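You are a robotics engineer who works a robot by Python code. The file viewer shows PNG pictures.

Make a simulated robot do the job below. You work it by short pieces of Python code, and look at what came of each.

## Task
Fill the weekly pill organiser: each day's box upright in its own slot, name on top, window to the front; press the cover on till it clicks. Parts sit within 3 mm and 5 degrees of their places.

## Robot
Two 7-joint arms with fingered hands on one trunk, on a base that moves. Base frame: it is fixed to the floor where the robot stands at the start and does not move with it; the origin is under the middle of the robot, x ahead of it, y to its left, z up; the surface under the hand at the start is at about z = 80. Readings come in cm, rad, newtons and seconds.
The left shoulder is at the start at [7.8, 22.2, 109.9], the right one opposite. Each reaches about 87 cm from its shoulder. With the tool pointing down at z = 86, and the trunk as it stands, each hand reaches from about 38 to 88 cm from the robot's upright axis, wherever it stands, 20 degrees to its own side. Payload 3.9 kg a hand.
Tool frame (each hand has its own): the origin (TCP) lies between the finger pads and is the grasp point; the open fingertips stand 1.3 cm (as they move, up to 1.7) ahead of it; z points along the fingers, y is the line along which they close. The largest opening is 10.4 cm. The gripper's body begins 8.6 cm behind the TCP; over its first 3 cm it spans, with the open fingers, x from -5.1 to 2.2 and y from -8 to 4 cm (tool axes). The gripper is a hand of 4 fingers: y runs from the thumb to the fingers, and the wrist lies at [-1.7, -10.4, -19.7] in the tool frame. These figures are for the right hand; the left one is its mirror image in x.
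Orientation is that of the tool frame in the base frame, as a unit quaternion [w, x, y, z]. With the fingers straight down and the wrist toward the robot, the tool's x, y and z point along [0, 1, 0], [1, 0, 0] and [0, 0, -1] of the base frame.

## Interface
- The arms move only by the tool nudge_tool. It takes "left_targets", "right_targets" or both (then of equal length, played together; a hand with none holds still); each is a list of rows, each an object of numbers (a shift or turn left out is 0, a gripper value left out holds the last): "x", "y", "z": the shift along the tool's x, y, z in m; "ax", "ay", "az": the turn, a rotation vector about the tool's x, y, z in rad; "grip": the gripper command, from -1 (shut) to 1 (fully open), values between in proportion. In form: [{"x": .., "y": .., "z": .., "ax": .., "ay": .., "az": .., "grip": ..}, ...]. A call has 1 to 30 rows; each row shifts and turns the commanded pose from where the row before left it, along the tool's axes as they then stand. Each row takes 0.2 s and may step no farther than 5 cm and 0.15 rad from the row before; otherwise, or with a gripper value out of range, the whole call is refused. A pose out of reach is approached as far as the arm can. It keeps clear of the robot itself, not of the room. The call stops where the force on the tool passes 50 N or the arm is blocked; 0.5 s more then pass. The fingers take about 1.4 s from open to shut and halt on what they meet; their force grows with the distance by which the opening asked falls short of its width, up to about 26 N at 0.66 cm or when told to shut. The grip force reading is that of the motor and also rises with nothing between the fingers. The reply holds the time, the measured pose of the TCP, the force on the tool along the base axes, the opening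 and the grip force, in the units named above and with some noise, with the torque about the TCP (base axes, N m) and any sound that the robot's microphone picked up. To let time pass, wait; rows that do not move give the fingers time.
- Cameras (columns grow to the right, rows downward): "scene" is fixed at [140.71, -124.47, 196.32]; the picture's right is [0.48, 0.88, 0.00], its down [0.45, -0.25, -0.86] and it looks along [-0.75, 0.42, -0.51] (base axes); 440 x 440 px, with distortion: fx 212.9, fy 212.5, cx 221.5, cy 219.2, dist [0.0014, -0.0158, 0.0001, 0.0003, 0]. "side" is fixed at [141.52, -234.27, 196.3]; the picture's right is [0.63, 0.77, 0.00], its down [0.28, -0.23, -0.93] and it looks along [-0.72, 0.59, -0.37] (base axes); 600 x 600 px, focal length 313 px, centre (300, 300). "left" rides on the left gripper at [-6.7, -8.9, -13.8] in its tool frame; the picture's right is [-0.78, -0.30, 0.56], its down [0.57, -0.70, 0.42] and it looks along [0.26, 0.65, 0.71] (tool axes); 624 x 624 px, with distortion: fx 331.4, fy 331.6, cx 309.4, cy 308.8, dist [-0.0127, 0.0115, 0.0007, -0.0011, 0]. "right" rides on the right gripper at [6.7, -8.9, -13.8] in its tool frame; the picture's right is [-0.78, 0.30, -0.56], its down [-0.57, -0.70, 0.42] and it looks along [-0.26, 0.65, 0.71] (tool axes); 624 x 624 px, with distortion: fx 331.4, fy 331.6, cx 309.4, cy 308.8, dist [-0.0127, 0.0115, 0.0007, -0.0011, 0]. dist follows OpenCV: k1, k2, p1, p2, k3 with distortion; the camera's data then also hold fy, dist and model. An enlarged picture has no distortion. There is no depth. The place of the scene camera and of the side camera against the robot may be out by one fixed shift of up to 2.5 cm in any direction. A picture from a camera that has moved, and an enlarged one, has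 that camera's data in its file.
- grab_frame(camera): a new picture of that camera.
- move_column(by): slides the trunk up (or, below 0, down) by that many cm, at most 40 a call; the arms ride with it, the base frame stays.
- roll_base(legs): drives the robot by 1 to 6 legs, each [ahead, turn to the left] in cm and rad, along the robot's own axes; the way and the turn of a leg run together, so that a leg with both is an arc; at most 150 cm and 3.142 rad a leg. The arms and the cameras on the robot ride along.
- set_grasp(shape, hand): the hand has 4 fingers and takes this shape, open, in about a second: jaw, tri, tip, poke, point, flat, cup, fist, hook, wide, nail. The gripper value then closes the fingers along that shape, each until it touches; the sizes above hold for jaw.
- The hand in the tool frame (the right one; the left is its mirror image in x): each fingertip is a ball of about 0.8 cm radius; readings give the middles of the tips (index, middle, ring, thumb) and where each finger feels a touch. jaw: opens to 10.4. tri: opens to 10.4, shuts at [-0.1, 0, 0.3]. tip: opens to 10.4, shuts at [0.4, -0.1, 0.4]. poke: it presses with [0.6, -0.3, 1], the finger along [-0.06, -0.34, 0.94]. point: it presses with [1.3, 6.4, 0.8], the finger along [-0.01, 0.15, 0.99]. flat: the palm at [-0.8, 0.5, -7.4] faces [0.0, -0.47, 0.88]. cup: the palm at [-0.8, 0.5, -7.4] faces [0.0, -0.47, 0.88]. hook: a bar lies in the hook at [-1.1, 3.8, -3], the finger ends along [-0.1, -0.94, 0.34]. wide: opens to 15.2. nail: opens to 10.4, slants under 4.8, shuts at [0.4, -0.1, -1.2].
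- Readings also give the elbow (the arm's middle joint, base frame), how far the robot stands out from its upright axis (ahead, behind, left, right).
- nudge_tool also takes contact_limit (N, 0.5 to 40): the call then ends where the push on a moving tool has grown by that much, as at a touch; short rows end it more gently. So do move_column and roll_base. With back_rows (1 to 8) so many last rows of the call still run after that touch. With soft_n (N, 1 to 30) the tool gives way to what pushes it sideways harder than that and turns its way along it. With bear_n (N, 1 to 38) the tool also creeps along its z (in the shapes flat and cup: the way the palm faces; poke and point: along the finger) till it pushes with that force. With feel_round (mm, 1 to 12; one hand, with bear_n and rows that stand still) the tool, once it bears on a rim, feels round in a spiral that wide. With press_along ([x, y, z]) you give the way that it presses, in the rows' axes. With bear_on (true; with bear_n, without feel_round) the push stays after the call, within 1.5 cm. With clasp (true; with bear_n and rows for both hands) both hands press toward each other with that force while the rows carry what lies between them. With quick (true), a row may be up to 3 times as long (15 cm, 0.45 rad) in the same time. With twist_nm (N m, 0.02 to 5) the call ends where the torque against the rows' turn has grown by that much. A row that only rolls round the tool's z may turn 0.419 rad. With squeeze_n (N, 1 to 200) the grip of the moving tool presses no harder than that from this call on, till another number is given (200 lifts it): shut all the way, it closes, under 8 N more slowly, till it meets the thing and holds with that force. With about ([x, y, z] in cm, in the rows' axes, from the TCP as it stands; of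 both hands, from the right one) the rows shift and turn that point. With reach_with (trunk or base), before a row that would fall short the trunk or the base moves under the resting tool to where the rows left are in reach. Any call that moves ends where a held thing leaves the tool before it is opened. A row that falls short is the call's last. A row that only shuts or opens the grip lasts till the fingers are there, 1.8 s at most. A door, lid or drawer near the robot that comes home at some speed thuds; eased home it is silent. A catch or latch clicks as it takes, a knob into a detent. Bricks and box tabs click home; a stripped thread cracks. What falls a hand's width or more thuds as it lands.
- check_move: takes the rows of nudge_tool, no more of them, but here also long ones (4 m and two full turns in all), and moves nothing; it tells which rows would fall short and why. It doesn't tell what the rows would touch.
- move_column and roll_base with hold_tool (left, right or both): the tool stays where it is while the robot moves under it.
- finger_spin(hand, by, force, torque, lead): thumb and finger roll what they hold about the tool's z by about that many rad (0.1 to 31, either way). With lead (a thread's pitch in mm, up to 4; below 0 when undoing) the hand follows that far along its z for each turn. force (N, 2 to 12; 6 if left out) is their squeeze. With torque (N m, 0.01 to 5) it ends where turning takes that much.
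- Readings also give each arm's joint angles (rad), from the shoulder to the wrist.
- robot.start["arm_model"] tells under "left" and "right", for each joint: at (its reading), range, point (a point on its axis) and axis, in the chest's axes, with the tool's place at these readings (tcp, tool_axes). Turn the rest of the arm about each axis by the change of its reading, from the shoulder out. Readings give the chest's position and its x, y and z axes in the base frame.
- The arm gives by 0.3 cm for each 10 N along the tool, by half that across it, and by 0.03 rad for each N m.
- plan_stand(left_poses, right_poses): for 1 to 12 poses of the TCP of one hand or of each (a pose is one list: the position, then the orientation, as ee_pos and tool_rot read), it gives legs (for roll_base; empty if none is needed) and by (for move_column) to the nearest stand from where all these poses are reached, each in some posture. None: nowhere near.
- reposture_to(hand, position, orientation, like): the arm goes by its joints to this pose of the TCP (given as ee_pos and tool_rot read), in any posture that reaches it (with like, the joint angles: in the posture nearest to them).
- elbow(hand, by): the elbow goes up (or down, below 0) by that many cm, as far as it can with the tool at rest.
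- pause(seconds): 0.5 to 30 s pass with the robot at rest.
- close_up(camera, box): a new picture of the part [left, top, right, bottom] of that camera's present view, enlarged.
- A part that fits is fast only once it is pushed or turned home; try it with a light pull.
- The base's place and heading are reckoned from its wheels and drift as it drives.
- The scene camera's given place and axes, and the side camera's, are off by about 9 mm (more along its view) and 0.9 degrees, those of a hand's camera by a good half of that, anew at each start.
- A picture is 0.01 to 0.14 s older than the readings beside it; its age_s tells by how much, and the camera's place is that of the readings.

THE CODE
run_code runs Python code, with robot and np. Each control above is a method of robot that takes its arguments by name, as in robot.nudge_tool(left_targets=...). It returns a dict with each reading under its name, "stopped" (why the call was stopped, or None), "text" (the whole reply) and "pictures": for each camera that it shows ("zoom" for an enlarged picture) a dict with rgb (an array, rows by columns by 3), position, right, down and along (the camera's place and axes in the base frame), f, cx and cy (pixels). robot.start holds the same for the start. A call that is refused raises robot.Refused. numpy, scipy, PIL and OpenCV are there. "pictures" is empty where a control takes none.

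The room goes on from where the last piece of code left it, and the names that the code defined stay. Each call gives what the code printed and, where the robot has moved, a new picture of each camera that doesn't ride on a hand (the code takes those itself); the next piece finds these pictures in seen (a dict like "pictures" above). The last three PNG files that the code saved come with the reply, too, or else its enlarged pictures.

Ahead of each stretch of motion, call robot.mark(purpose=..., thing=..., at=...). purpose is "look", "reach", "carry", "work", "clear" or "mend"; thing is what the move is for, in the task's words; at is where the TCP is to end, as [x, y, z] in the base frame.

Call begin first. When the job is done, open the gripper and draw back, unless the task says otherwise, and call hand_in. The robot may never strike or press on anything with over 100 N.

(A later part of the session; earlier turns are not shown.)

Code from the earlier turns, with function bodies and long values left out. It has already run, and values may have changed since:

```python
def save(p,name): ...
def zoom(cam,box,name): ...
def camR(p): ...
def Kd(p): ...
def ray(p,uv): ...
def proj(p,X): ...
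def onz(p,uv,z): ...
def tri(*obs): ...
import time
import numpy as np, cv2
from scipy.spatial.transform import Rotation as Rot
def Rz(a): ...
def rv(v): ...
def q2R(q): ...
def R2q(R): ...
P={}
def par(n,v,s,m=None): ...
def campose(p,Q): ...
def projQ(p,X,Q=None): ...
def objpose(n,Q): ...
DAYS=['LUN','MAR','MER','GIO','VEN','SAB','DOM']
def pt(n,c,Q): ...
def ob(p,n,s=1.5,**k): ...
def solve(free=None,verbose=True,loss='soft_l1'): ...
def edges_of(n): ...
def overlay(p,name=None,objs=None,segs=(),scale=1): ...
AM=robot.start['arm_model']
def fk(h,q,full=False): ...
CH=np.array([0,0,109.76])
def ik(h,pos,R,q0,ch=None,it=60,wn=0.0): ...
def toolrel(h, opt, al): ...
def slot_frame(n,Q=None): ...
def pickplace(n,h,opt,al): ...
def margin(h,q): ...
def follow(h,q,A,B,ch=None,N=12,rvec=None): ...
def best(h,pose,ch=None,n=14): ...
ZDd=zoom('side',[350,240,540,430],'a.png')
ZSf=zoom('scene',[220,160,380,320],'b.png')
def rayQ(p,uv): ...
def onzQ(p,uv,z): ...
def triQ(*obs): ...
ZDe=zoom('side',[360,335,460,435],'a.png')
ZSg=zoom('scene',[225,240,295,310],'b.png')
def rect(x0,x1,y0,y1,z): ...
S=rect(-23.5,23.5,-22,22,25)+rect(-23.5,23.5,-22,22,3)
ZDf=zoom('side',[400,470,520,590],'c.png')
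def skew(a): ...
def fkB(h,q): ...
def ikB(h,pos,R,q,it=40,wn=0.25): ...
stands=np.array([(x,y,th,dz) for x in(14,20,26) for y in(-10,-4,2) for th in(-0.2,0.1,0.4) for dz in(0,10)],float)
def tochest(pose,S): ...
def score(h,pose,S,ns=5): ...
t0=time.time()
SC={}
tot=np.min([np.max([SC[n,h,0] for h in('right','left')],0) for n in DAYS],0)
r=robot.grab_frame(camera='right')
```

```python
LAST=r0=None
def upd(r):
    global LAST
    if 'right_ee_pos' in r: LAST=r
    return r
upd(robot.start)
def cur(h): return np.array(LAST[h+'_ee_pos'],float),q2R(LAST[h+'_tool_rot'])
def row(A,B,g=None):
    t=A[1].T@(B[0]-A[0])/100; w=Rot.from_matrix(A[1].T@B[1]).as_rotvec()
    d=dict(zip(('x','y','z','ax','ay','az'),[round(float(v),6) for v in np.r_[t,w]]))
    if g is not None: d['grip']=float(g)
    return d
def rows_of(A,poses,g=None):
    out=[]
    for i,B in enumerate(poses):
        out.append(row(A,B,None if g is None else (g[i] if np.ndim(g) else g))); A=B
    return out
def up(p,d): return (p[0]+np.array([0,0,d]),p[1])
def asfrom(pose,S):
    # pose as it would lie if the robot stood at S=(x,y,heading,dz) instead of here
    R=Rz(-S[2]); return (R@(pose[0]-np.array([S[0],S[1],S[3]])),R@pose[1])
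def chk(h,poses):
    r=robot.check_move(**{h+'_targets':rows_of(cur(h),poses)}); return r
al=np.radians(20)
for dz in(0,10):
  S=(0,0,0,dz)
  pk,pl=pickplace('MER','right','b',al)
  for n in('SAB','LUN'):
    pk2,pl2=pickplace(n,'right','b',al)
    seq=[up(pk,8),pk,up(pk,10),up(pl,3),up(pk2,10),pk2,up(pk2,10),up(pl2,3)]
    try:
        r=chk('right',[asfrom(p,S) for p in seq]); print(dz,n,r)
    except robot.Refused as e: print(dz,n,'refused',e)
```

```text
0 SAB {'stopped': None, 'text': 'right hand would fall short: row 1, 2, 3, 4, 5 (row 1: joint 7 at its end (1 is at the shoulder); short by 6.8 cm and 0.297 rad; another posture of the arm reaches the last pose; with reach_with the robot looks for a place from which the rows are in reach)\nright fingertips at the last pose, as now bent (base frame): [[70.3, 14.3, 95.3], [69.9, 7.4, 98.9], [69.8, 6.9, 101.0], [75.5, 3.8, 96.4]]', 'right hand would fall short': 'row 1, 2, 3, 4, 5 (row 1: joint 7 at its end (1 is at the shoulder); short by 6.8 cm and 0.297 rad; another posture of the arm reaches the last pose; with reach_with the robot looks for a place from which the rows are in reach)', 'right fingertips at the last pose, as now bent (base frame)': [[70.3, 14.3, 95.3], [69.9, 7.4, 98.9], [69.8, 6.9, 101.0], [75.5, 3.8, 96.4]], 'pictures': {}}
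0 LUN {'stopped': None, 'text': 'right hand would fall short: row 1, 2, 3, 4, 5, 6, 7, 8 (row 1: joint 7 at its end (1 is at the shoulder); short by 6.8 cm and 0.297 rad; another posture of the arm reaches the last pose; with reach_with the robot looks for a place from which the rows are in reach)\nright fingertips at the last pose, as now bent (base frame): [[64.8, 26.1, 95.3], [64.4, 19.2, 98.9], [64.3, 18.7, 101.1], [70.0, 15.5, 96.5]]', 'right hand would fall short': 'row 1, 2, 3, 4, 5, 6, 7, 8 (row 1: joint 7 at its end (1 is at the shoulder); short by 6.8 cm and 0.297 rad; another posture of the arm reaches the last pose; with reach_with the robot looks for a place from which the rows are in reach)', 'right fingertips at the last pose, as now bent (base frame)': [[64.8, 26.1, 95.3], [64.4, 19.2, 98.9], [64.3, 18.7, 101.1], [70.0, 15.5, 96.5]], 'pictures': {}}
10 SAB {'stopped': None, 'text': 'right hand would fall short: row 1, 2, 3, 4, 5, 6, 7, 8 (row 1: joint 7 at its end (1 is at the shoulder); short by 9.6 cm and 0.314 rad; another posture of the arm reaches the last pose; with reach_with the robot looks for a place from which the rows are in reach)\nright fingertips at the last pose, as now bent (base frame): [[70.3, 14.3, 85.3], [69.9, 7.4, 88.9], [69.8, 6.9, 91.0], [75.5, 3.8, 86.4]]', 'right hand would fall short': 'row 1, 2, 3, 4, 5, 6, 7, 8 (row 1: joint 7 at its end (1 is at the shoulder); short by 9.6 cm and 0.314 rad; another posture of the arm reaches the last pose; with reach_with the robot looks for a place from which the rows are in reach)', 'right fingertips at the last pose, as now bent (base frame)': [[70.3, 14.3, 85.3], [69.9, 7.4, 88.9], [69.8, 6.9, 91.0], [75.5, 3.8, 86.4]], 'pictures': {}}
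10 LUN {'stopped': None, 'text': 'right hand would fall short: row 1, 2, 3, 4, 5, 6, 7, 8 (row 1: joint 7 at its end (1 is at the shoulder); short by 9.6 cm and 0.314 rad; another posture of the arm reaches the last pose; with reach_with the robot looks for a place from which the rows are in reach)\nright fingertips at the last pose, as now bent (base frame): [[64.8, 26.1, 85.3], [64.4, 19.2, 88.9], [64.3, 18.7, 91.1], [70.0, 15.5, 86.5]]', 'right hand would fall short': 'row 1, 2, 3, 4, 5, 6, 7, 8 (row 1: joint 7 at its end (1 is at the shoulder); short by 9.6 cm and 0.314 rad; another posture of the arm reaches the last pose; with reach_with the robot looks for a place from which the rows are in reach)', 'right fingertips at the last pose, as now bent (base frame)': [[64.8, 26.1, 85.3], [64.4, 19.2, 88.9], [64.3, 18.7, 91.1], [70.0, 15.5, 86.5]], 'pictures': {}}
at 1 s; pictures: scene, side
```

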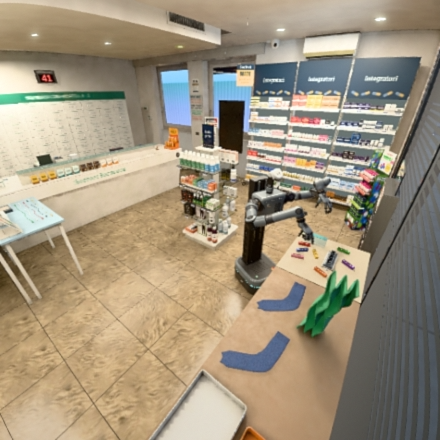

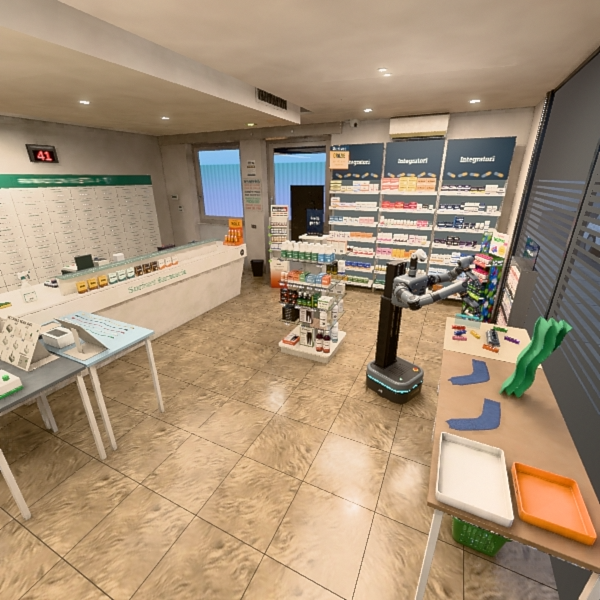

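```python
def followB(h,q,A,B,S,N=8):
    w=Rot.from_matrix(B[1]@A[1].T).as_rotvec(); N=max(2,int(np.linalg.norm(w)/0.25),int(np.linalg.norm(B[0]-A[0])/6)); E=np.zeros(len(S));M=np.full(len(S),9.)
    for t in np.linspace(0,1,N+1)[1:]:
        p,R=tochest((A[0]+(B[0]-A[0])*t,rv(w*t)@A[1]),S)
        q,e,m,pts=ikB(h,p,R,q,it=12); E=np.maximum(E,e);M=np.minimum(M,m)
    return q,np.where(E<0.6,M,-E/30),pts
def simbox(n,al,S,h='right'):
    pk,pl=pickplace(n,h,'b',np.radians(al))
    p,R=tochest(pk,S); q,e,m,pts=ikB(h,p,R,np.tile([1.1,0.7,-1.0,1.5,1.2,-1.1,0.3],(len(S),1)),it=60)
    m0=np.where(e<0.4,m,-e/30);qp=q.copy()
    q,m1,_=followB(h,q,pk,up(pk,10),S); q,m2,pts=followB(h,q,up(pk,10),up(pl,2),S)
    return np.min([m0,m1,m2],0),qp,q
SA=np.array([(0,0,0,dz) for dz in(0,6,12,18)],float)
for n in('MER','SAB','LUN','VEN'):
    for al in(10,20,28):
        m,qp,q=simbox(n,al,SA); print(n,al,np.round(m,2),np.round(qp[1],1),np.round(q[1],1))
def legclear(S):
    out=[]
    for x,y,th,dz in S:
        d=99
        for L in([35.0,25.3],[56.8,-21.5]):   # leg centres
            v=Rz(-th)[:2,:2]@(np.array(L)-[x,y]); a=np.maximum(np.abs(v)-[13.5,11],0); d=min(d,np.linalg.norm(a)-10-2.8)
        out.append(d)
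    return np.array(out)
SB=np.array([(x,y,th,dz) for x in(20,24,28,32) for y in(-8,-5,-2,1) for th in(0.3,0.45,0.6,0.75) for dz in(0,6,12,18)],float)
SB=SB[legclear(SB)>2.5]; print(len(SB))
res={(n,al):simbox(n,al,SB)[0] for n in('VEN','MAR','DOM','GIO') for al in(5,20)}
tot=np.min([res['VEN',20],res['MAR',20],res['DOM',20],res['GIO',5]],0)
for i in np.argsort(-tot)[:12]: print(SB[i],round(legclear(SB[i:i+1])[0],1),{k:round(float(v[i]),2) for k,v in res.items()})
```

```text
MER 10 [0.86 0.84 0.74 0.61] [ 1.   0.4 -1.1  1.3  1.3 -0.9  0. ] [ 1.   0.4 -1.2  1.3  0.3  0.1 -0.6]
MER 20 [0.86 0.79 0.69 0.48] [ 1.   0.4 -1.   1.1  1.5 -0.9 -0.1] [ 1.2  0.5 -1.3  1.4  1.  -0.1 -1.1]
MER 28 [ 0.81  0.73  0.59 -4.94] [ 1.1  0.3 -0.9  1.   1.6 -1.  -0.3] [ 1.1  0.4 -1.1  1.4  1.3 -0.4 -1.4]
SAB 10 [0.16 0.12 0.21 0.35] [ 0.7  0.6 -1.2  2.   0.1 -1.7  1.9] [ 1.6  0.6 -1.9  1.  -2.1 -0.5  2.5]
SAB 20 [0.12 0.23 0.38 0.23] [ 0.5  0.6 -1.1  2.1 -0.1 -1.5  1.9] [ 1.   0.5 -1.   1.  -0.8  0.5  0.5]
SAB 28 [0.18 0.25 0.35 0.49] [ 0.3  0.6 -1.   2.1 -0.2 -1.4  1.9] [ 1.3  0.6 -1.5  1.1 -0.2  0.4  0.4]
LUN 10 [ 0.03 -0.31 -0.03  0.05] [ 0.6  0.1 -1.3  1.7 -0.  -2.   2.2] [ 1.6  0.4 -1.8  1.1 -1.9 -0.3  2.2]
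LUN 20 [-0.08  0.03  0.12  0.22] [ 0.2 -0.1 -1.1  1.7 -0.7 -1.8  1.9] [ 1.2  0.4 -1.3  1.1 -0.6  0.1  0.5]
LUN 28 [ 0.04  0.15  0.25 -0.13] [ 0.1 -0.  -1.1  1.8 -0.7 -1.7  2. ] [ 1.4  0.4 -1.6  1.2 -0.1  0.1  0.4]
VEN 10 [ 0.25  0.29 -0.03 -4.57] [ 1.3  0.3 -1.1  0.7  1.9 -1.7 -1.6] [ 1.   0.5 -1.   1.5  1.7 -0.2 -2. ]
VEN 20 [-0.03 -0.07 -4.49 -0.2 ] [ 1.4 -0.  -0.9  0.2  1.6 -1.9 -1.7] [ 1.   0.5 -0.9  1.4  1.4 -0.4 -1.7]
VEN 28 [-0.2  -0.14 -0.2  -0.27] [ 1.3  0.1 -0.9  0.4  1.6 -1.9 -1.5] [ 1.   0.4 -0.8  1.4  1.3 -0.6 -1.6]
76
[20.   -5.    0.75 18.  ] 5.4 {('VEN', 5): -0.13, ('VEN', 20): 0.02, ('MAR', 5): 0.26, ('MAR', 20): 0.23, ('DOM', 5): 0.47, ('DOM', 20): 0.35, ('GIO', 5): 0.45, ('GIO', 20): -0.1}
[20.   -2.    0.75 18.  ] 3.3 {('VEN', 5): -0.8, ('VEN', 20): -0.04, ('MAR', 5): -1.0, ('MAR', 20): 0.2, ('DOM', 5): 0.44, ('DOM', 20): 0.32, ('GIO', 5): 0.4, ('GIO', 20): -0.03}
[20.   -8.    0.75 18.  ] 7.6 {('VEN', 5): -0.08, ('VEN', 20): 0.04, ('MAR', 5): 0.3, ('MAR', 20): 0.28, ('DOM', 5): 0.5, ('DOM', 20): -0.04, ('GIO', 5): 0.33, ('GIO', 20): -4.47}
[24.  -8.   0.6 18. ] 4.9 {('VEN', 5): -0.13, ('VEN', 20): 0.02, ('MAR', 5): 0.27, ('MAR', 20): 0.26, ('DOM', 5): 0.49, ('DOM', 20): -0.03, ('GIO', 5): -0.05, ('GIO', 20): -4.67}
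[24.  -5.   0.3  6. ] 3.1 {('VEN', 5): -0.27, ('VEN', 20): -0.08, ('MAR', 5): 0.16, ('MAR', 20): 0.19, ('DOM', 5): 0.3, ('DOM', 20): -0.05, ('GIO', 5): -0.07, ('GIO', 20): -4.11}
[20.   -5.    0.45  6.  ] 3.6 {('VEN', 5): -0.27, ('VEN', 20): -0.09, ('MAR', 5): 0.16, ('MAR', 20): 0.18, ('DOM', 5): 0.31, ('DOM', 20): -0.05, ('GIO', 5): -0.01, ('GIO', 20): -4.32}
[20.  -5.   0.6 18. ] 4.1 {('VEN', 5): -0.04, ('VEN', 20): 0.06, ('MAR', 5): 0.32, ('MAR', 20): 0.3, ('DOM', 5): 0.52, ('DOM', 20): -0.09, ('GIO', 5): -0.06, ('GIO', 20): -4.7}
[28.  -5.   0.3 12. ] 3.2 {('VEN', 5): -0.29, ('VEN', 20): -0.12, ('MAR', 5): 0.17, ('MAR', 20): 0.19, ('DOM', 5): 0.37, ('DOM', 20): 0.25, ('GIO', 5): -0.03, ('GIO', 20): -4.3}
[20.  -5.   0.6 12. ] 4.1 {('VEN', 5): -0.3, ('VEN', 20): -0.13, ('MAR', 5): 0.19, ('MAR', 20): 0.17, ('DOM', 5): 0.37, ('DOM', 20): 0.25, ('GIO', 5): 0.39, ('GIO', 20): -0.13}
[24.  -5.   0.3 12. ] 3.1 {('VEN', 5): -0.09, ('VEN', 20): 0.05, ('MAR', 5): 0.26, ('MAR', 20): 0.28, ('DOM', 5): 0.45, ('DOM', 20): -0.11, ('GIO', 5): -0.13, ('GIO', 20): -4.36}
[28.  -5.   0.3 18. ] 3.2 {('VEN', 5): -0.05, ('VEN', 20): 0.07, ('MAR', 5): 0.3, ('MAR', 20): 0.31, ('DOM', 5): 0.53, ('DOM', 20): -0.09, ('GIO', 5): -0.14, ('GIO', 20): -4.69}
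[28.  -8.   0.6 18. ] 3.8 {('VEN', 5): -0.29, ('VEN', 20): -0.14, ('MAR', 5): 0.18, ('MAR', 20): 0.18, ('DOM', 5): 0.42, ('DOM', 20): 0.31, ('GIO', 5): 0.49, ('GIO', 20): -4.59}
at 1 s; pictures: none, as the robot has not moved
```

```python
SA=np.array([(x,y,th,dz) for x in(0,5,10) for y in(0,) for th in(-0.15,0,0.15,0.3) for dz in(4,8,12,16,20)],float)
resA={(n,al):simbox(n,al,SA)[0] for n,als in dict(MER=(20,),SAB=(20,28),LUN=(20,28),VEN=(5,12,20),MAR=(5,20)).items() for al in als}
tot=np.min([np.max([v for k,v in resA.items() if k[0]==n],0) for n in('MER','SAB','LUN','VEN')],0)
for i in list(np.argsort(-tot)[:10])+[5,6,7,8,9]: print(SA[i],' '.join(f'{k[0]}{k[1]}:{v[i]:.2f}' for k,v in resA.items()))
SB=np.array([(x,y,th,dz) for x in(20,24,28) for y in(-9,-6,-3) for th in(0.45,0.6,0.75) for dz in(12,16,20,24)],float)
SB=SB[legclear(SB)>3.0]
res={(n,al):simbox(n,al,SB)[0] for n,al in[('MAR',20),('DOM',12),('DOM',20),('GIO',5),('GIO',12),('VEN',20)]}
tot=np.min([res['MAR',20],res['DOM',12],res['GIO',12]],0)
for i in np.argsort(-tot)[:8]: print(SB[i],round(legclear(SB[i:i+1])[0],1),' '.join(f'{k[0]}{k[1]}:{v[i]:.2f}' for k,v in res.items()))
```

```text
[10.  0.  0. 20.] MER20:0.81 SAB20:0.37 SAB28:0.35 LUN20:0.31 LUN28:0.39 VEN5:0.61 VEN12:0.53 VEN20:0.44 MAR5:-0.28 MAR20:-0.39
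[10.    0.   -0.15 20.  ] MER20:0.61 SAB20:0.45 SAB28:0.43 LUN20:0.29 LUN28:0.36 VEN5:0.57 VEN12:0.44 VEN20:-0.07 MAR5:-0.38 MAR20:-4.47
[ 5.    0.    0.15 20.  ] MER20:0.86 SAB20:0.36 SAB28:0.35 LUN20:0.28 LUN28:0.40 VEN5:0.59 VEN12:0.50 VEN20:0.39 MAR5:-0.32 MAR20:-0.43
[ 0.   0.   0.3 20. ] MER20:0.90 SAB20:0.35 SAB28:0.35 LUN20:0.27 LUN28:0.41 VEN5:0.16 VEN12:0.46 VEN20:-0.04 MAR5:-0.38 MAR20:-0.50
[ 0.    0.    0.15 16.  ] MER20:0.88 SAB20:0.36 SAB28:0.34 LUN20:0.20 LUN28:0.33 VEN5:0.29 VEN12:0.38 VEN20:-0.07 MAR5:-0.40 MAR20:-4.72
[ 5.  0.  0. 20.] MER20:0.70 SAB20:0.45 SAB28:0.43 LUN20:0.28 LUN28:0.37 VEN5:0.14 VEN12:0.33 VEN20:-4.53 MAR5:-0.41 MAR20:-4.68
[ 5.  0.  0. 16.] MER20:0.78 SAB20:0.36 SAB28:0.33 LUN20:0.22 LUN28:0.33 VEN5:0.52 VEN12:0.43 VEN20:-0.04 MAR5:-0.36 MAR20:-4.64
[10.    0.   -0.15 16.  ] MER20:0.68 SAB20:0.36 SAB28:0.33 LUN20:0.23 LUN28:0.32 VEN5:0.54 VEN12:0.47 VEN20:0.30 MAR5:-4.50 MAR20:-0.42
[10.    0.    0.15 20.  ] MER20:0.69 SAB20:0.29 SAB28:0.28 LUN20:0.31 LUN28:0.41 VEN5:0.56 VEN12:0.58 VEN20:0.49 MAR5:-0.17 MAR20:-0.32
[10.  0.  0. 16.] MER20:0.74 SAB20:0.27 SAB28:0.25 LUN20:0.25 LUN28:0.34 VEN5:0.58 VEN12:0.51 VEN20:0.42 MAR5:-0.22 MAR20:-0.34
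[0. 0. 0. 4.] MER20:0.82 SAB20:0.18 SAB28:0.22 LUN20:0.02 LUN28:0.11 VEN5:0.35 VEN12:0.25 VEN20:-0.06 MAR5:-4.47 MAR20:-4.38
[0. 0. 0. 8.] MER20:0.76 SAB20:0.27 SAB28:0.28 LUN20:0.06 LUN28:0.18 VEN5:0.38 VEN12:0.22 VEN20:-0.09 MAR5:-0.37 MAR20:-4.48
[ 0.  0.  0. 12.] MER20:0.69 SAB20:0.38 SAB28:0.35 LUN20:0.12 LUN28:0.25 VEN5:0.38 VEN12:-0.06 VEN20:-4.49 MAR5:-4.64 MAR20:-0.60
[ 0.  0.  0. 16.] MER20:0.58 SAB20:0.47 SAB28:0.44 LUN20:0.19 LUN28:0.33 VEN5:-0.03 VEN12:-4.55 VEN20:-4.58 MAR5:-4.71 MAR20:-4.67
[ 0.  0.  0. 20.] MER20:-4.90 SAB20:0.22 SAB28:0.54 LUN20:0.26 LUN28:0.07 VEN5:-0.09 VEN12:-4.62 VEN20:-0.23 MAR5:-4.56 MAR20:-4.59
[20.   -3.    0.75 20.  ] 4.0 MAR20:0.25 DOM12:0.44 DOM20:0.34 GIO5:0.42 GIO12:0.42 VEN20:0.04
[24.   -6.    0.75 20.  ] 3.7 MAR20:0.22 DOM12:0.41 DOM20:0.35 GIO5:0.47 GIO12:0.42 VEN20:-0.11
[20.   -6.    0.75 16.  ] 6.1 MAR20:0.20 DOM12:0.38 DOM20:0.32 GIO5:0.42 GIO12:0.33 VEN20:-0.07
[28.   -9.    0.75 20.  ] 4.9 MAR20:0.18 DOM12:0.38 DOM20:0.33 GIO5:0.48 GIO12:0.44 VEN20:-0.19
[24.   -9.    0.75 16.  ] 6.3 MAR20:0.17 DOM12:0.34 DOM20:0.28 GIO5:0.42 GIO12:0.37 VEN20:-0.20
[20.   -3.    0.75 16.  ] 4.0 MAR20:0.17 DOM12:0.35 DOM20:0.29 GIO5:0.36 GIO12:0.32 VEN20:-0.08
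[24.   -6.    0.75 16.  ] 3.7 MAR20:0.13 DOM12:0.30 DOM20:0.25 GIO5:0.35 GIO12:0.31 VEN20:-0.30
[20.   -6.    0.75 12.  ] 6.1 MAR20:0.12 DOM12:0.29 DOM20:0.23 GIO5:0.32 GIO12:0.27 VEN20:-0.22
at 1 s; pictures: none, as the robot has not moved
```

```python
robot.mark(purpose='reach',thing='MER box',at=[65.5,5.2,93])
r=upd(robot.move_column(by=20)); print(r['stopped'],r['chest position'],r['right_ee_pos'],r['left_ee_pos'])
def grab(c):
    p=robot.grab_frame(camera=c)['pictures'][c]; p['cam']=c; return p
def zoom(cam,box,name=None):
    p=robot.close_up(camera=cam,box=[float(b) for b in box])['pictures']['zoom']; p['cam']=cam
    if name: save(p,name)
    return p
R1=grab('right');L1=grab('left')
def zoom_at(cam,X,full,pad=12,minsz=104,name=None):
    uv=projQ(full,np.array(X)); lo=uv.min(0)-pad;hi=uv.max(0)+pad; c=(lo+hi)/2; s=max(minsz,(hi-lo).max()); W=full['rgb'].shape[0]; s=min(s,W)
    c=np.clip(c,s/2,W-s/2); return zoom(cam,np.round([c[0]-s/2,c[1]-s/2,c[0]+s/2,c[1]+s/2]),name)
def corners(n):
    A,B,C=('nb','MR','tl') if n in DAYS else ('fb','LR','tl'); return np.array([pt(n,a+b+c,P) for a in A for b in B for c in C])
def inview(full,X):
    uv=projQ(full,X);W=full['rgb'].shape[0];o,R=campose(full,P)
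    return ((uv>0)&(uv<W)).all(1).mean()*(((X-o)@R[:,2])>0).all()
def snap(cam,objs):
    full=grab(cam); out={'full':full}
    for n in objs:
        X=corners(n)
        if inview(full,X)>=0.4: out[n]=zoom_at(cam,X,full)
    return out
V1r=snap('right',DAYS+['stp']);V1l=snap('left',DAYS+['stp','cov'])
r=upd(robot.roll_base(legs=[[10,-0.15]])); print(r['text'])
V2r=snap('right',DAYS+['stp']);V2l=snap('left',DAYS+['stp','cov'])
overlay(V2r['full'],'a.png',scale=1.5);overlay(V2l['full'],'b.png',scale=1.5);overlay(V1r['full'],'c.png',scale=1.5)
print(V1r.keys(),V1l.keys(),V2r.keys(),V2l.keys())
```

```text
None [0.1, 0.01, 129.42] [60.51, -9.79, 123.21] [42.39, 27.48, 130.59]
t: 5.8
left_ee_pos: [56.48, 20.4, 130.45]
left_tool_rot: [-0.002, 0.756, 0.654, -0.002]
left_wrist_force: [-0.7, -0.8, 0.6]
left_ft_torque: [-0.01, 0.04, -0.02]
left_finger_gap: 10.37
left_grasp_force: 0.0
left_shape: jaw
left_fingertips: [[-1.18, 5.91, 0.27], [1.16, 5.99, 0.42], [3.56, 6.03, 0.0], [-0.01, -6.0, 0.11]]
left_joint angles: [0.421, 1.478, 0.363, 2.086, -1.637, 1.747, -2.552]
left_elbow: [31.9, 47.27, 129.83]
right_ee_pos: [68.77, -19.24, 123.13]
right_tool_rot: [-0.002, 0.756, 0.654, 0.0]
right_wrist_force: [0.4, 0.2, -0.1]
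right_ft_torque: [0.01, 0.01, -0.03]
right_finger_gap: 9.81
right_grasp_force: 0.0
right_shape: tip
right_fingertips: [[1.18, 5.9, 0.33], [-1.04, -0.24, -4.61], [-3.03, -0.7, -5.36], [0.04, -6.05, 0.1]]
right_joint angles: [1.304, 0.976, -0.754, 1.646, -2.051, 1.567, -2.32]
right_elbow: [36.86, -43.76, 131.69]
trunk travel left (down, up): [-74.7, 19.3]
robot x, y, heading: [10.4, -0.45, -0.146]
stands out: [67.4, 24.4, 57.8, 46.6]
chest position: [10.52, -0.72, 129.35]
chest axes: [[0.9895, -0.1445, -0.0023], [0.1445, 0.9895, 0.0001], [0.0023, -0.0004, 1.0]]
dict_keys(['full', 'MAR', 'MER', 'VEN', 'DOM', 'stp']) dict_keys(['full', 'LUN', 'MAR', 'MER', 'GIO', 'VEN', 'SAB', 'DOM', 'stp', 'cov']) dict_keys(['full', 'MAR']) dict_keys(['full', 'LUN', 'MAR', 'MER', 'GIO', 'VEN', 'SAB', 'DOM', 'stp', 'cov'])
at 6 s; pictures: scene, side, a.png, b.png, c.png
```

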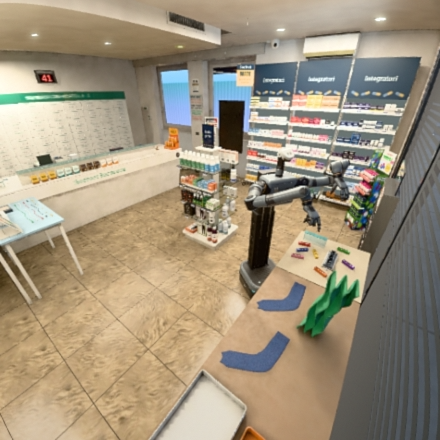

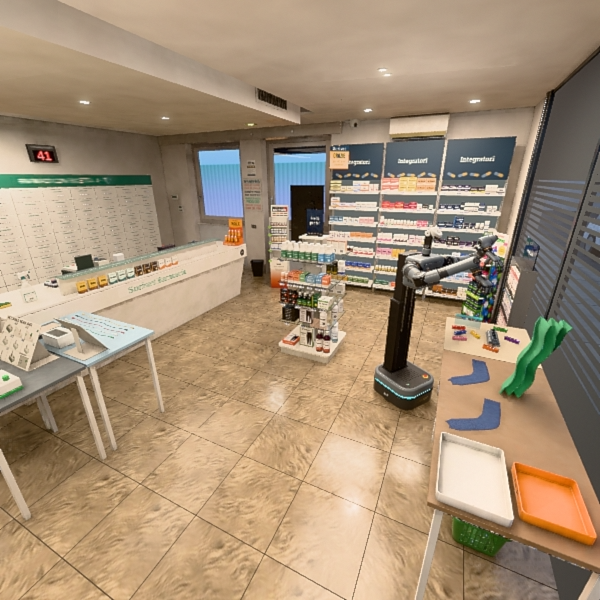

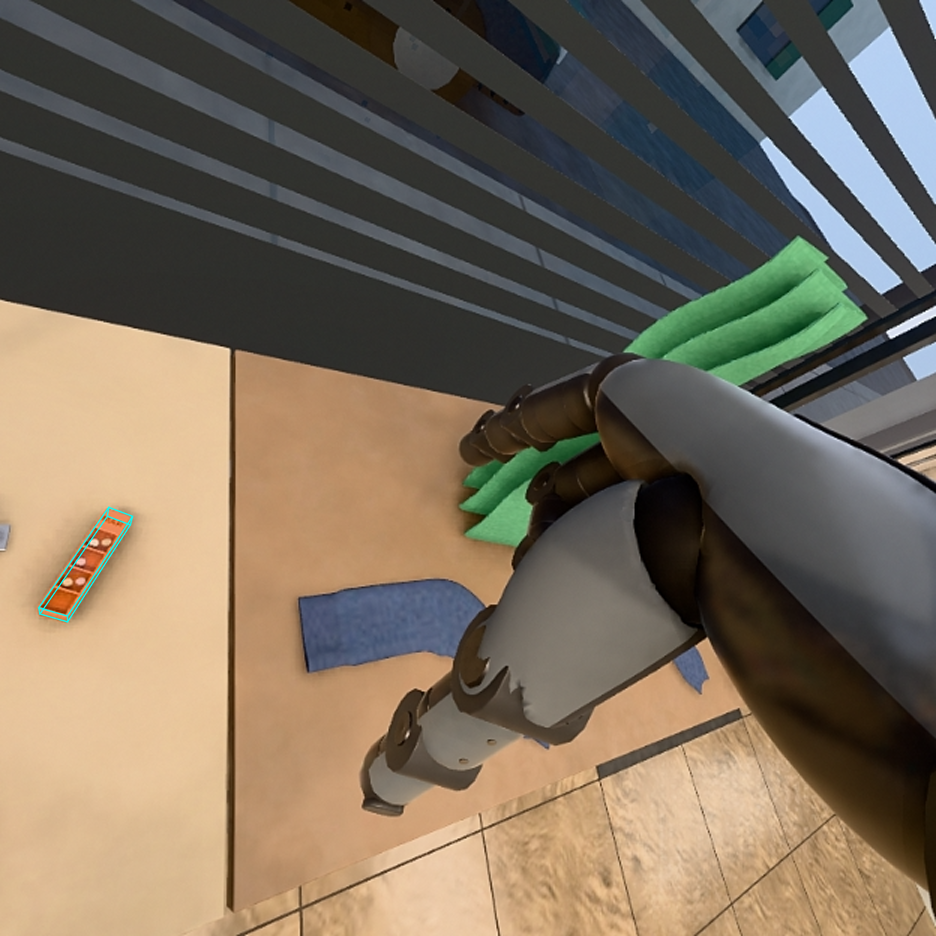

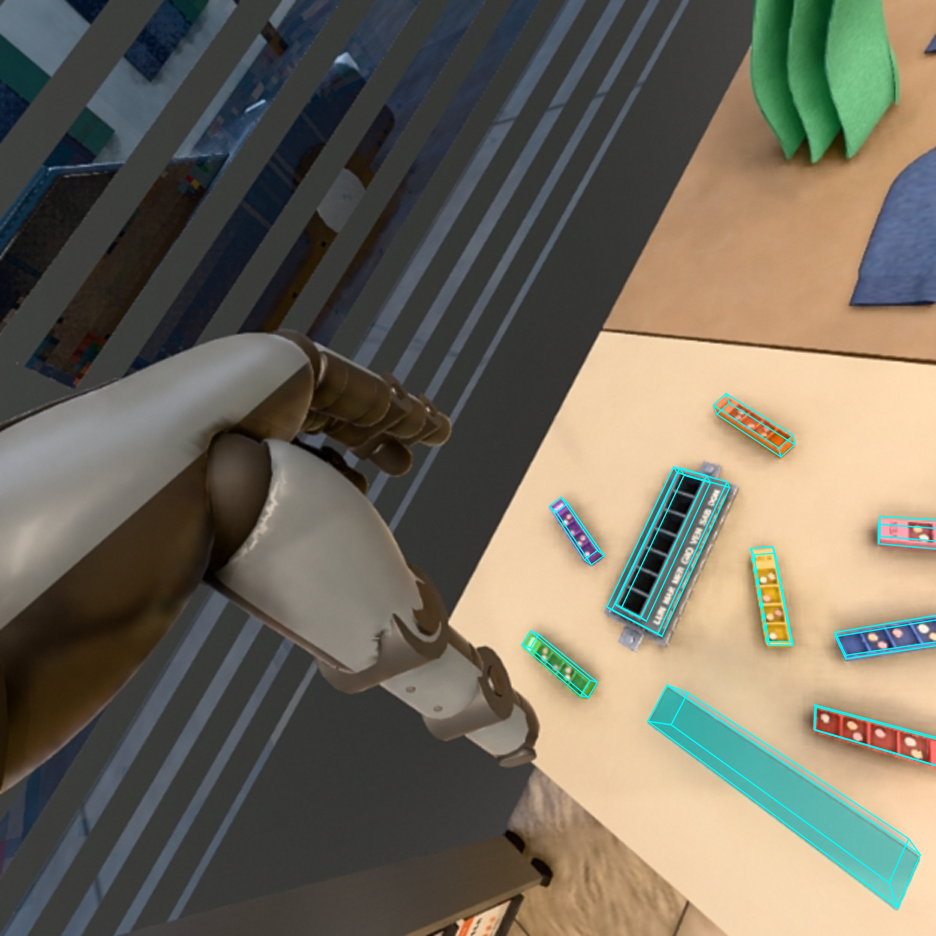

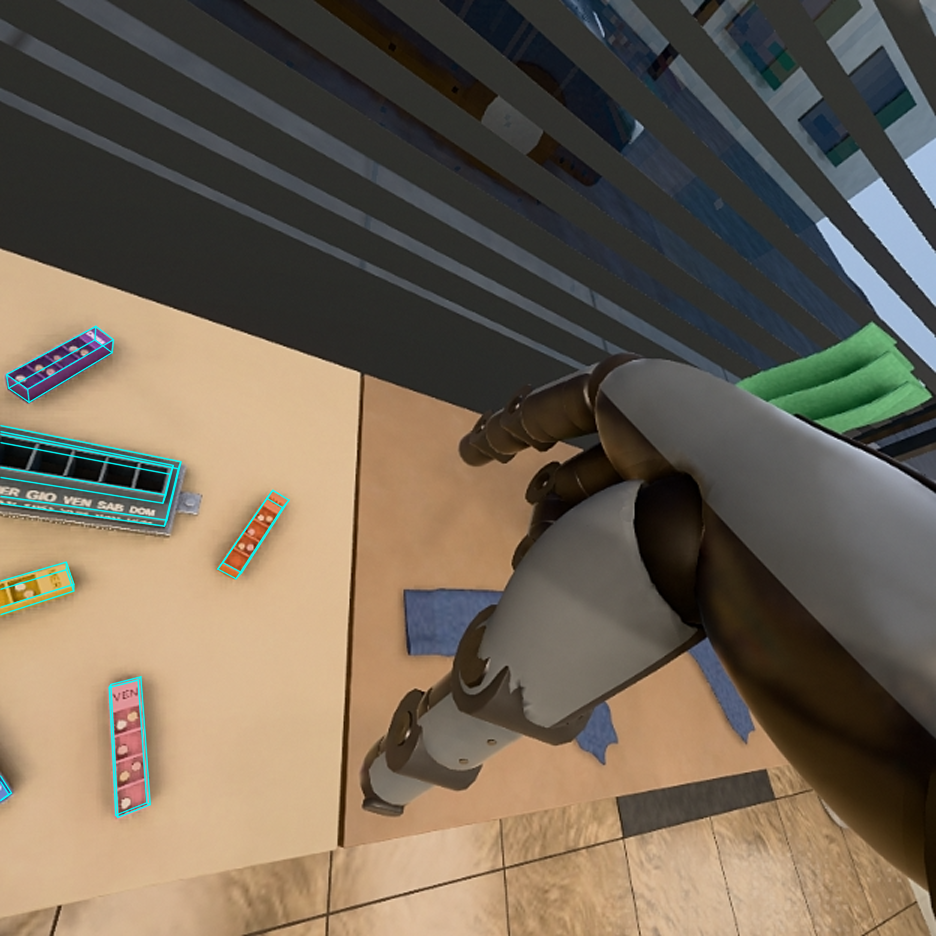

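```python
def stand():
    x,y,th=LAST['robot x, y, heading']; return np.array([[x,y,th,LAST['chest position'][2]-CH[2]]])
def toworld(p,S): return Rz(S[0,2])@p+np.array([S[0,0],S[0,1],CH[2]+S[0,3]])
S=stand()
pk,pl=pickplace('MER','right','b',np.radians(20))
pre=(pk[0]-pk[1][:,2]*10,pk[1]); print(pre[0])
p,R=tochest(pre,S); q,e,m,pts=ikB('right',p,R,np.array([[1.1,0.7,-1.0,1.5,1.2,-1.1,0.3]]),it=80); print(q,e,m)
q0=np.array(LAST['right_joint angles']); QPRE=q[0]
for t in np.linspace(0,1,11):
    T,RT,pts,ax=fk('right',q0+(q[0]-q0)*t,True); print(round(t,1),toworld(T,S),'z',Rz(S[0,2])@RT[:,2],'wrist',toworld(pts[5],S),'elbow',toworld(pts[3],S))
print(LAST['left_ee_pos'])
```

```text
[65.84   4.963 90.832]
[[ 0.954  0.345 -1.105  1.331  1.377 -0.868 -0.043]] [0.] [0.747]
0.0 [ 68.654 -18.954 123.191] z [-0.002  0.001 -1.   ] wrist [ 58.121 -19.109 142.873] elbow [ 36.924 -43.64  131.684]
0.1 [ 66.098  -7.724 123.165] z [-0.148  0.479 -0.865] wrist [ 58.554 -17.892 141.552] elbow [ 37.87  -42.616 130.002]
0.2 [ 63.854   0.67  127.55 ] z [-0.28   0.838 -0.468] wrist [ 59.489 -17.131 140.295] elbow [ 38.664 -41.518 128.275]
0.3 [ 64.459   4.84  134.041] z [-0.244  0.967  0.07 ] wrist [ 60.962 -16.702 138.736] elbow [ 39.302 -40.347 126.52 ]
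0.4 [ 68.903   4.915 139.043] z [0.027 0.852 0.522] wrist [ 62.852 -16.427 136.553] elbow [ 39.783 -39.106 124.754]
0.5 [ 76.026   2.373 139.295] z [0.453 0.58  0.677] wrist [ 64.902 -16.101 133.529] elbow [ 40.107 -37.799 122.992]
0.6 [ 83.001  -0.664 133.368] z [0.844 0.286 0.454] wrist [ 66.774 -15.524 129.6  ] elbow [ 40.275 -36.429 121.251]
0.7 [ 86.628  -2.328 122.308] z [ 0.995  0.091 -0.048] wrist [ 68.112 -14.533 124.86 ] elbow [ 40.289 -34.999 119.548]
0.8 [ 84.777  -1.676 109.165] z [ 0.801  0.043 -0.597] wrist [ 68.603 -13.022 119.556] elbow [ 40.154 -33.514 117.897]
0.9 [77.266  1.104 97.682] z [ 0.317  0.109 -0.942] wrist [ 68.037 -10.958 114.042] elbow [ 39.874 -31.979 116.315]
1.0 [65.84   4.963 90.832] z [-0.276  0.203 -0.94 ] wrist [ 66.338  -8.374 108.726] elbow [ 39.457 -30.398 114.815]
[56.48, 20.4, 130.45]
at 6 s; pictures: none, as the robot has not moved
```

```python
pre=(pk[0]-pk[1][:,2]*15,pk[1])
p,R=tochest(pre,S); q,e,m,pts=ikB('right',p,R,QPRE[None],it=60); print(q,e,m)
robot.mark(purpose='reach',thing='MER box',at=[float(v) for v in pre[0]])
try:
    r=upd(robot.reposture_to(hand='right',position=[float(v) for v in pre[0]],orientation=R2q(pre[1]),like=[float(v) for v in q[0]])); print(r['text'])
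    V3r=snap('right',DAYS+['stp','cov']); overlay(V3r['full'],'a.png',scale=1.5); print(V3r.keys(),pre[0],R2q(pre[1]))
except robot.Refused as e: print('refused',e)
```

```text
[[ 1.011  0.391 -1.055  1.375  1.421 -0.94  -0.02 ]] [0.] [0.792]
t: 10.8
left_ee_pos: [56.09, 20.34, 130.49]
left_tool_rot: [-0.001, 0.757, 0.654, 0.0]
left_wrist_force: [0.0, 0.4, -0.3]
left_ft_torque: [0.0, -0.01, 0.01]
left_finger_gap: 10.37
left_grasp_force: 0.1
left_shape: jaw
left_fingertips: [[-1.18, 5.91, 0.27], [1.16, 5.99, 0.42], [3.56, 6.03, 0.0], [-0.01, -6.0, 0.11]]
left_joint angles: [0.419, 1.477, 0.365, 2.087, -1.637, 1.745, -2.552]
left_elbow: [31.9, 47.27, 129.83]
right_ee_pos: [67.18, 3.98, 95.51]
right_tool_rot: [-0.166, 0.31, 0.934, 0.057]
right_wrist_force: [0.1, 0.1, 0.4]
right_ft_torque: [0.02, 0.04, -0.03]
right_finger_gap: 9.81
right_grasp_force: 0.0
right_shape: tip
right_fingertips: [[1.18, 5.9, 0.33], [-1.04, -0.24, -4.61], [-3.03, -0.7, -5.36], [0.04, -6.05, 0.1]]
right_joint angles: [0.984, 0.365, -1.014, 1.361, 1.386, -0.963, -0.026]
right_elbow: [40.43, -31.06, 116.36]
trunk travel left (down, up): [-74.7, 19.3]
robot x, y, heading: [10.36, -0.45, -0.146]
stands out: [63.9, 24.4, 57.8, 33.1]
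chest position: [10.14, -0.76, 129.35]
chest axes: [[0.9895, -0.1447, -0.0001], [0.1447, 0.9895, -0.0002], [0.0002, 0.0001, 1.0]]
dict_keys(['full', 'MAR', 'MER', 'GIO', 'VEN', 'SAB', 'DOM', 'stp', 'cov']) [67.218  3.95  95.53 ] [-0.16500258612945445, 0.3068701286275546, 0.9357761669058804, 0.05410948325051498]
at 11 s; pictures: scene, side, a.png
```

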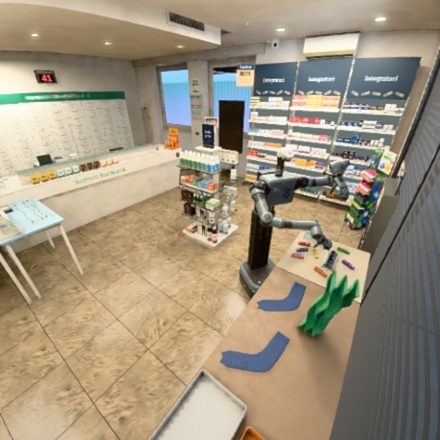

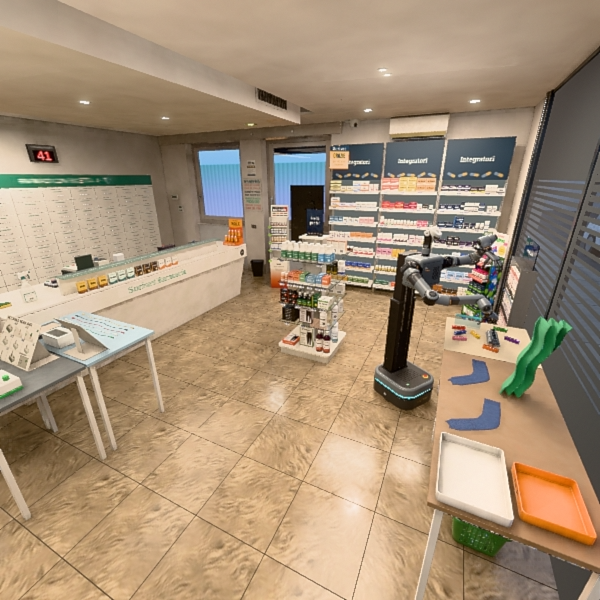

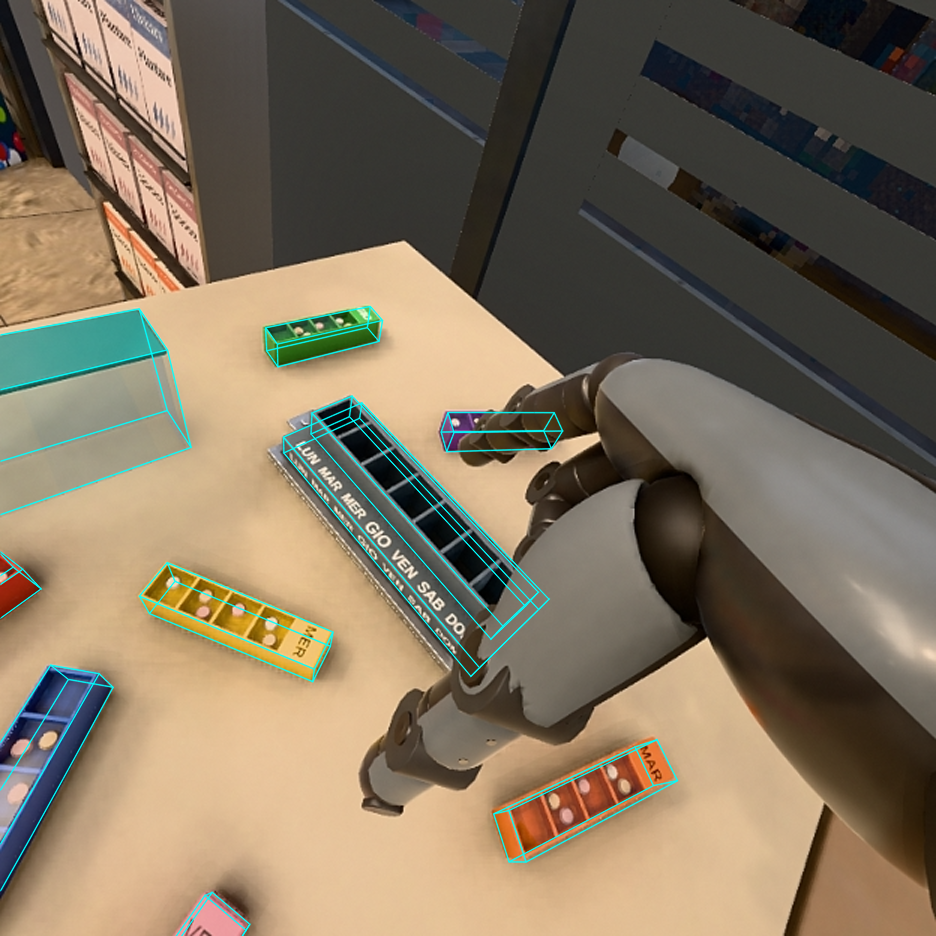

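```python
Za=zoom('right',[195,255,299,359],'a.png'); Zb=zoom('right',[250,310,354,414],'b.png'); save(V3r['MER'],'c.png')
print(V3r['full']['right'].tolist(), V3r['full']['position'].tolist())
```

```text
[0.9158, -0.3101, 0.2553] [60.72, -2.31, 110.8]
at 11 s; pictures: a.png, b.png, c.png
```

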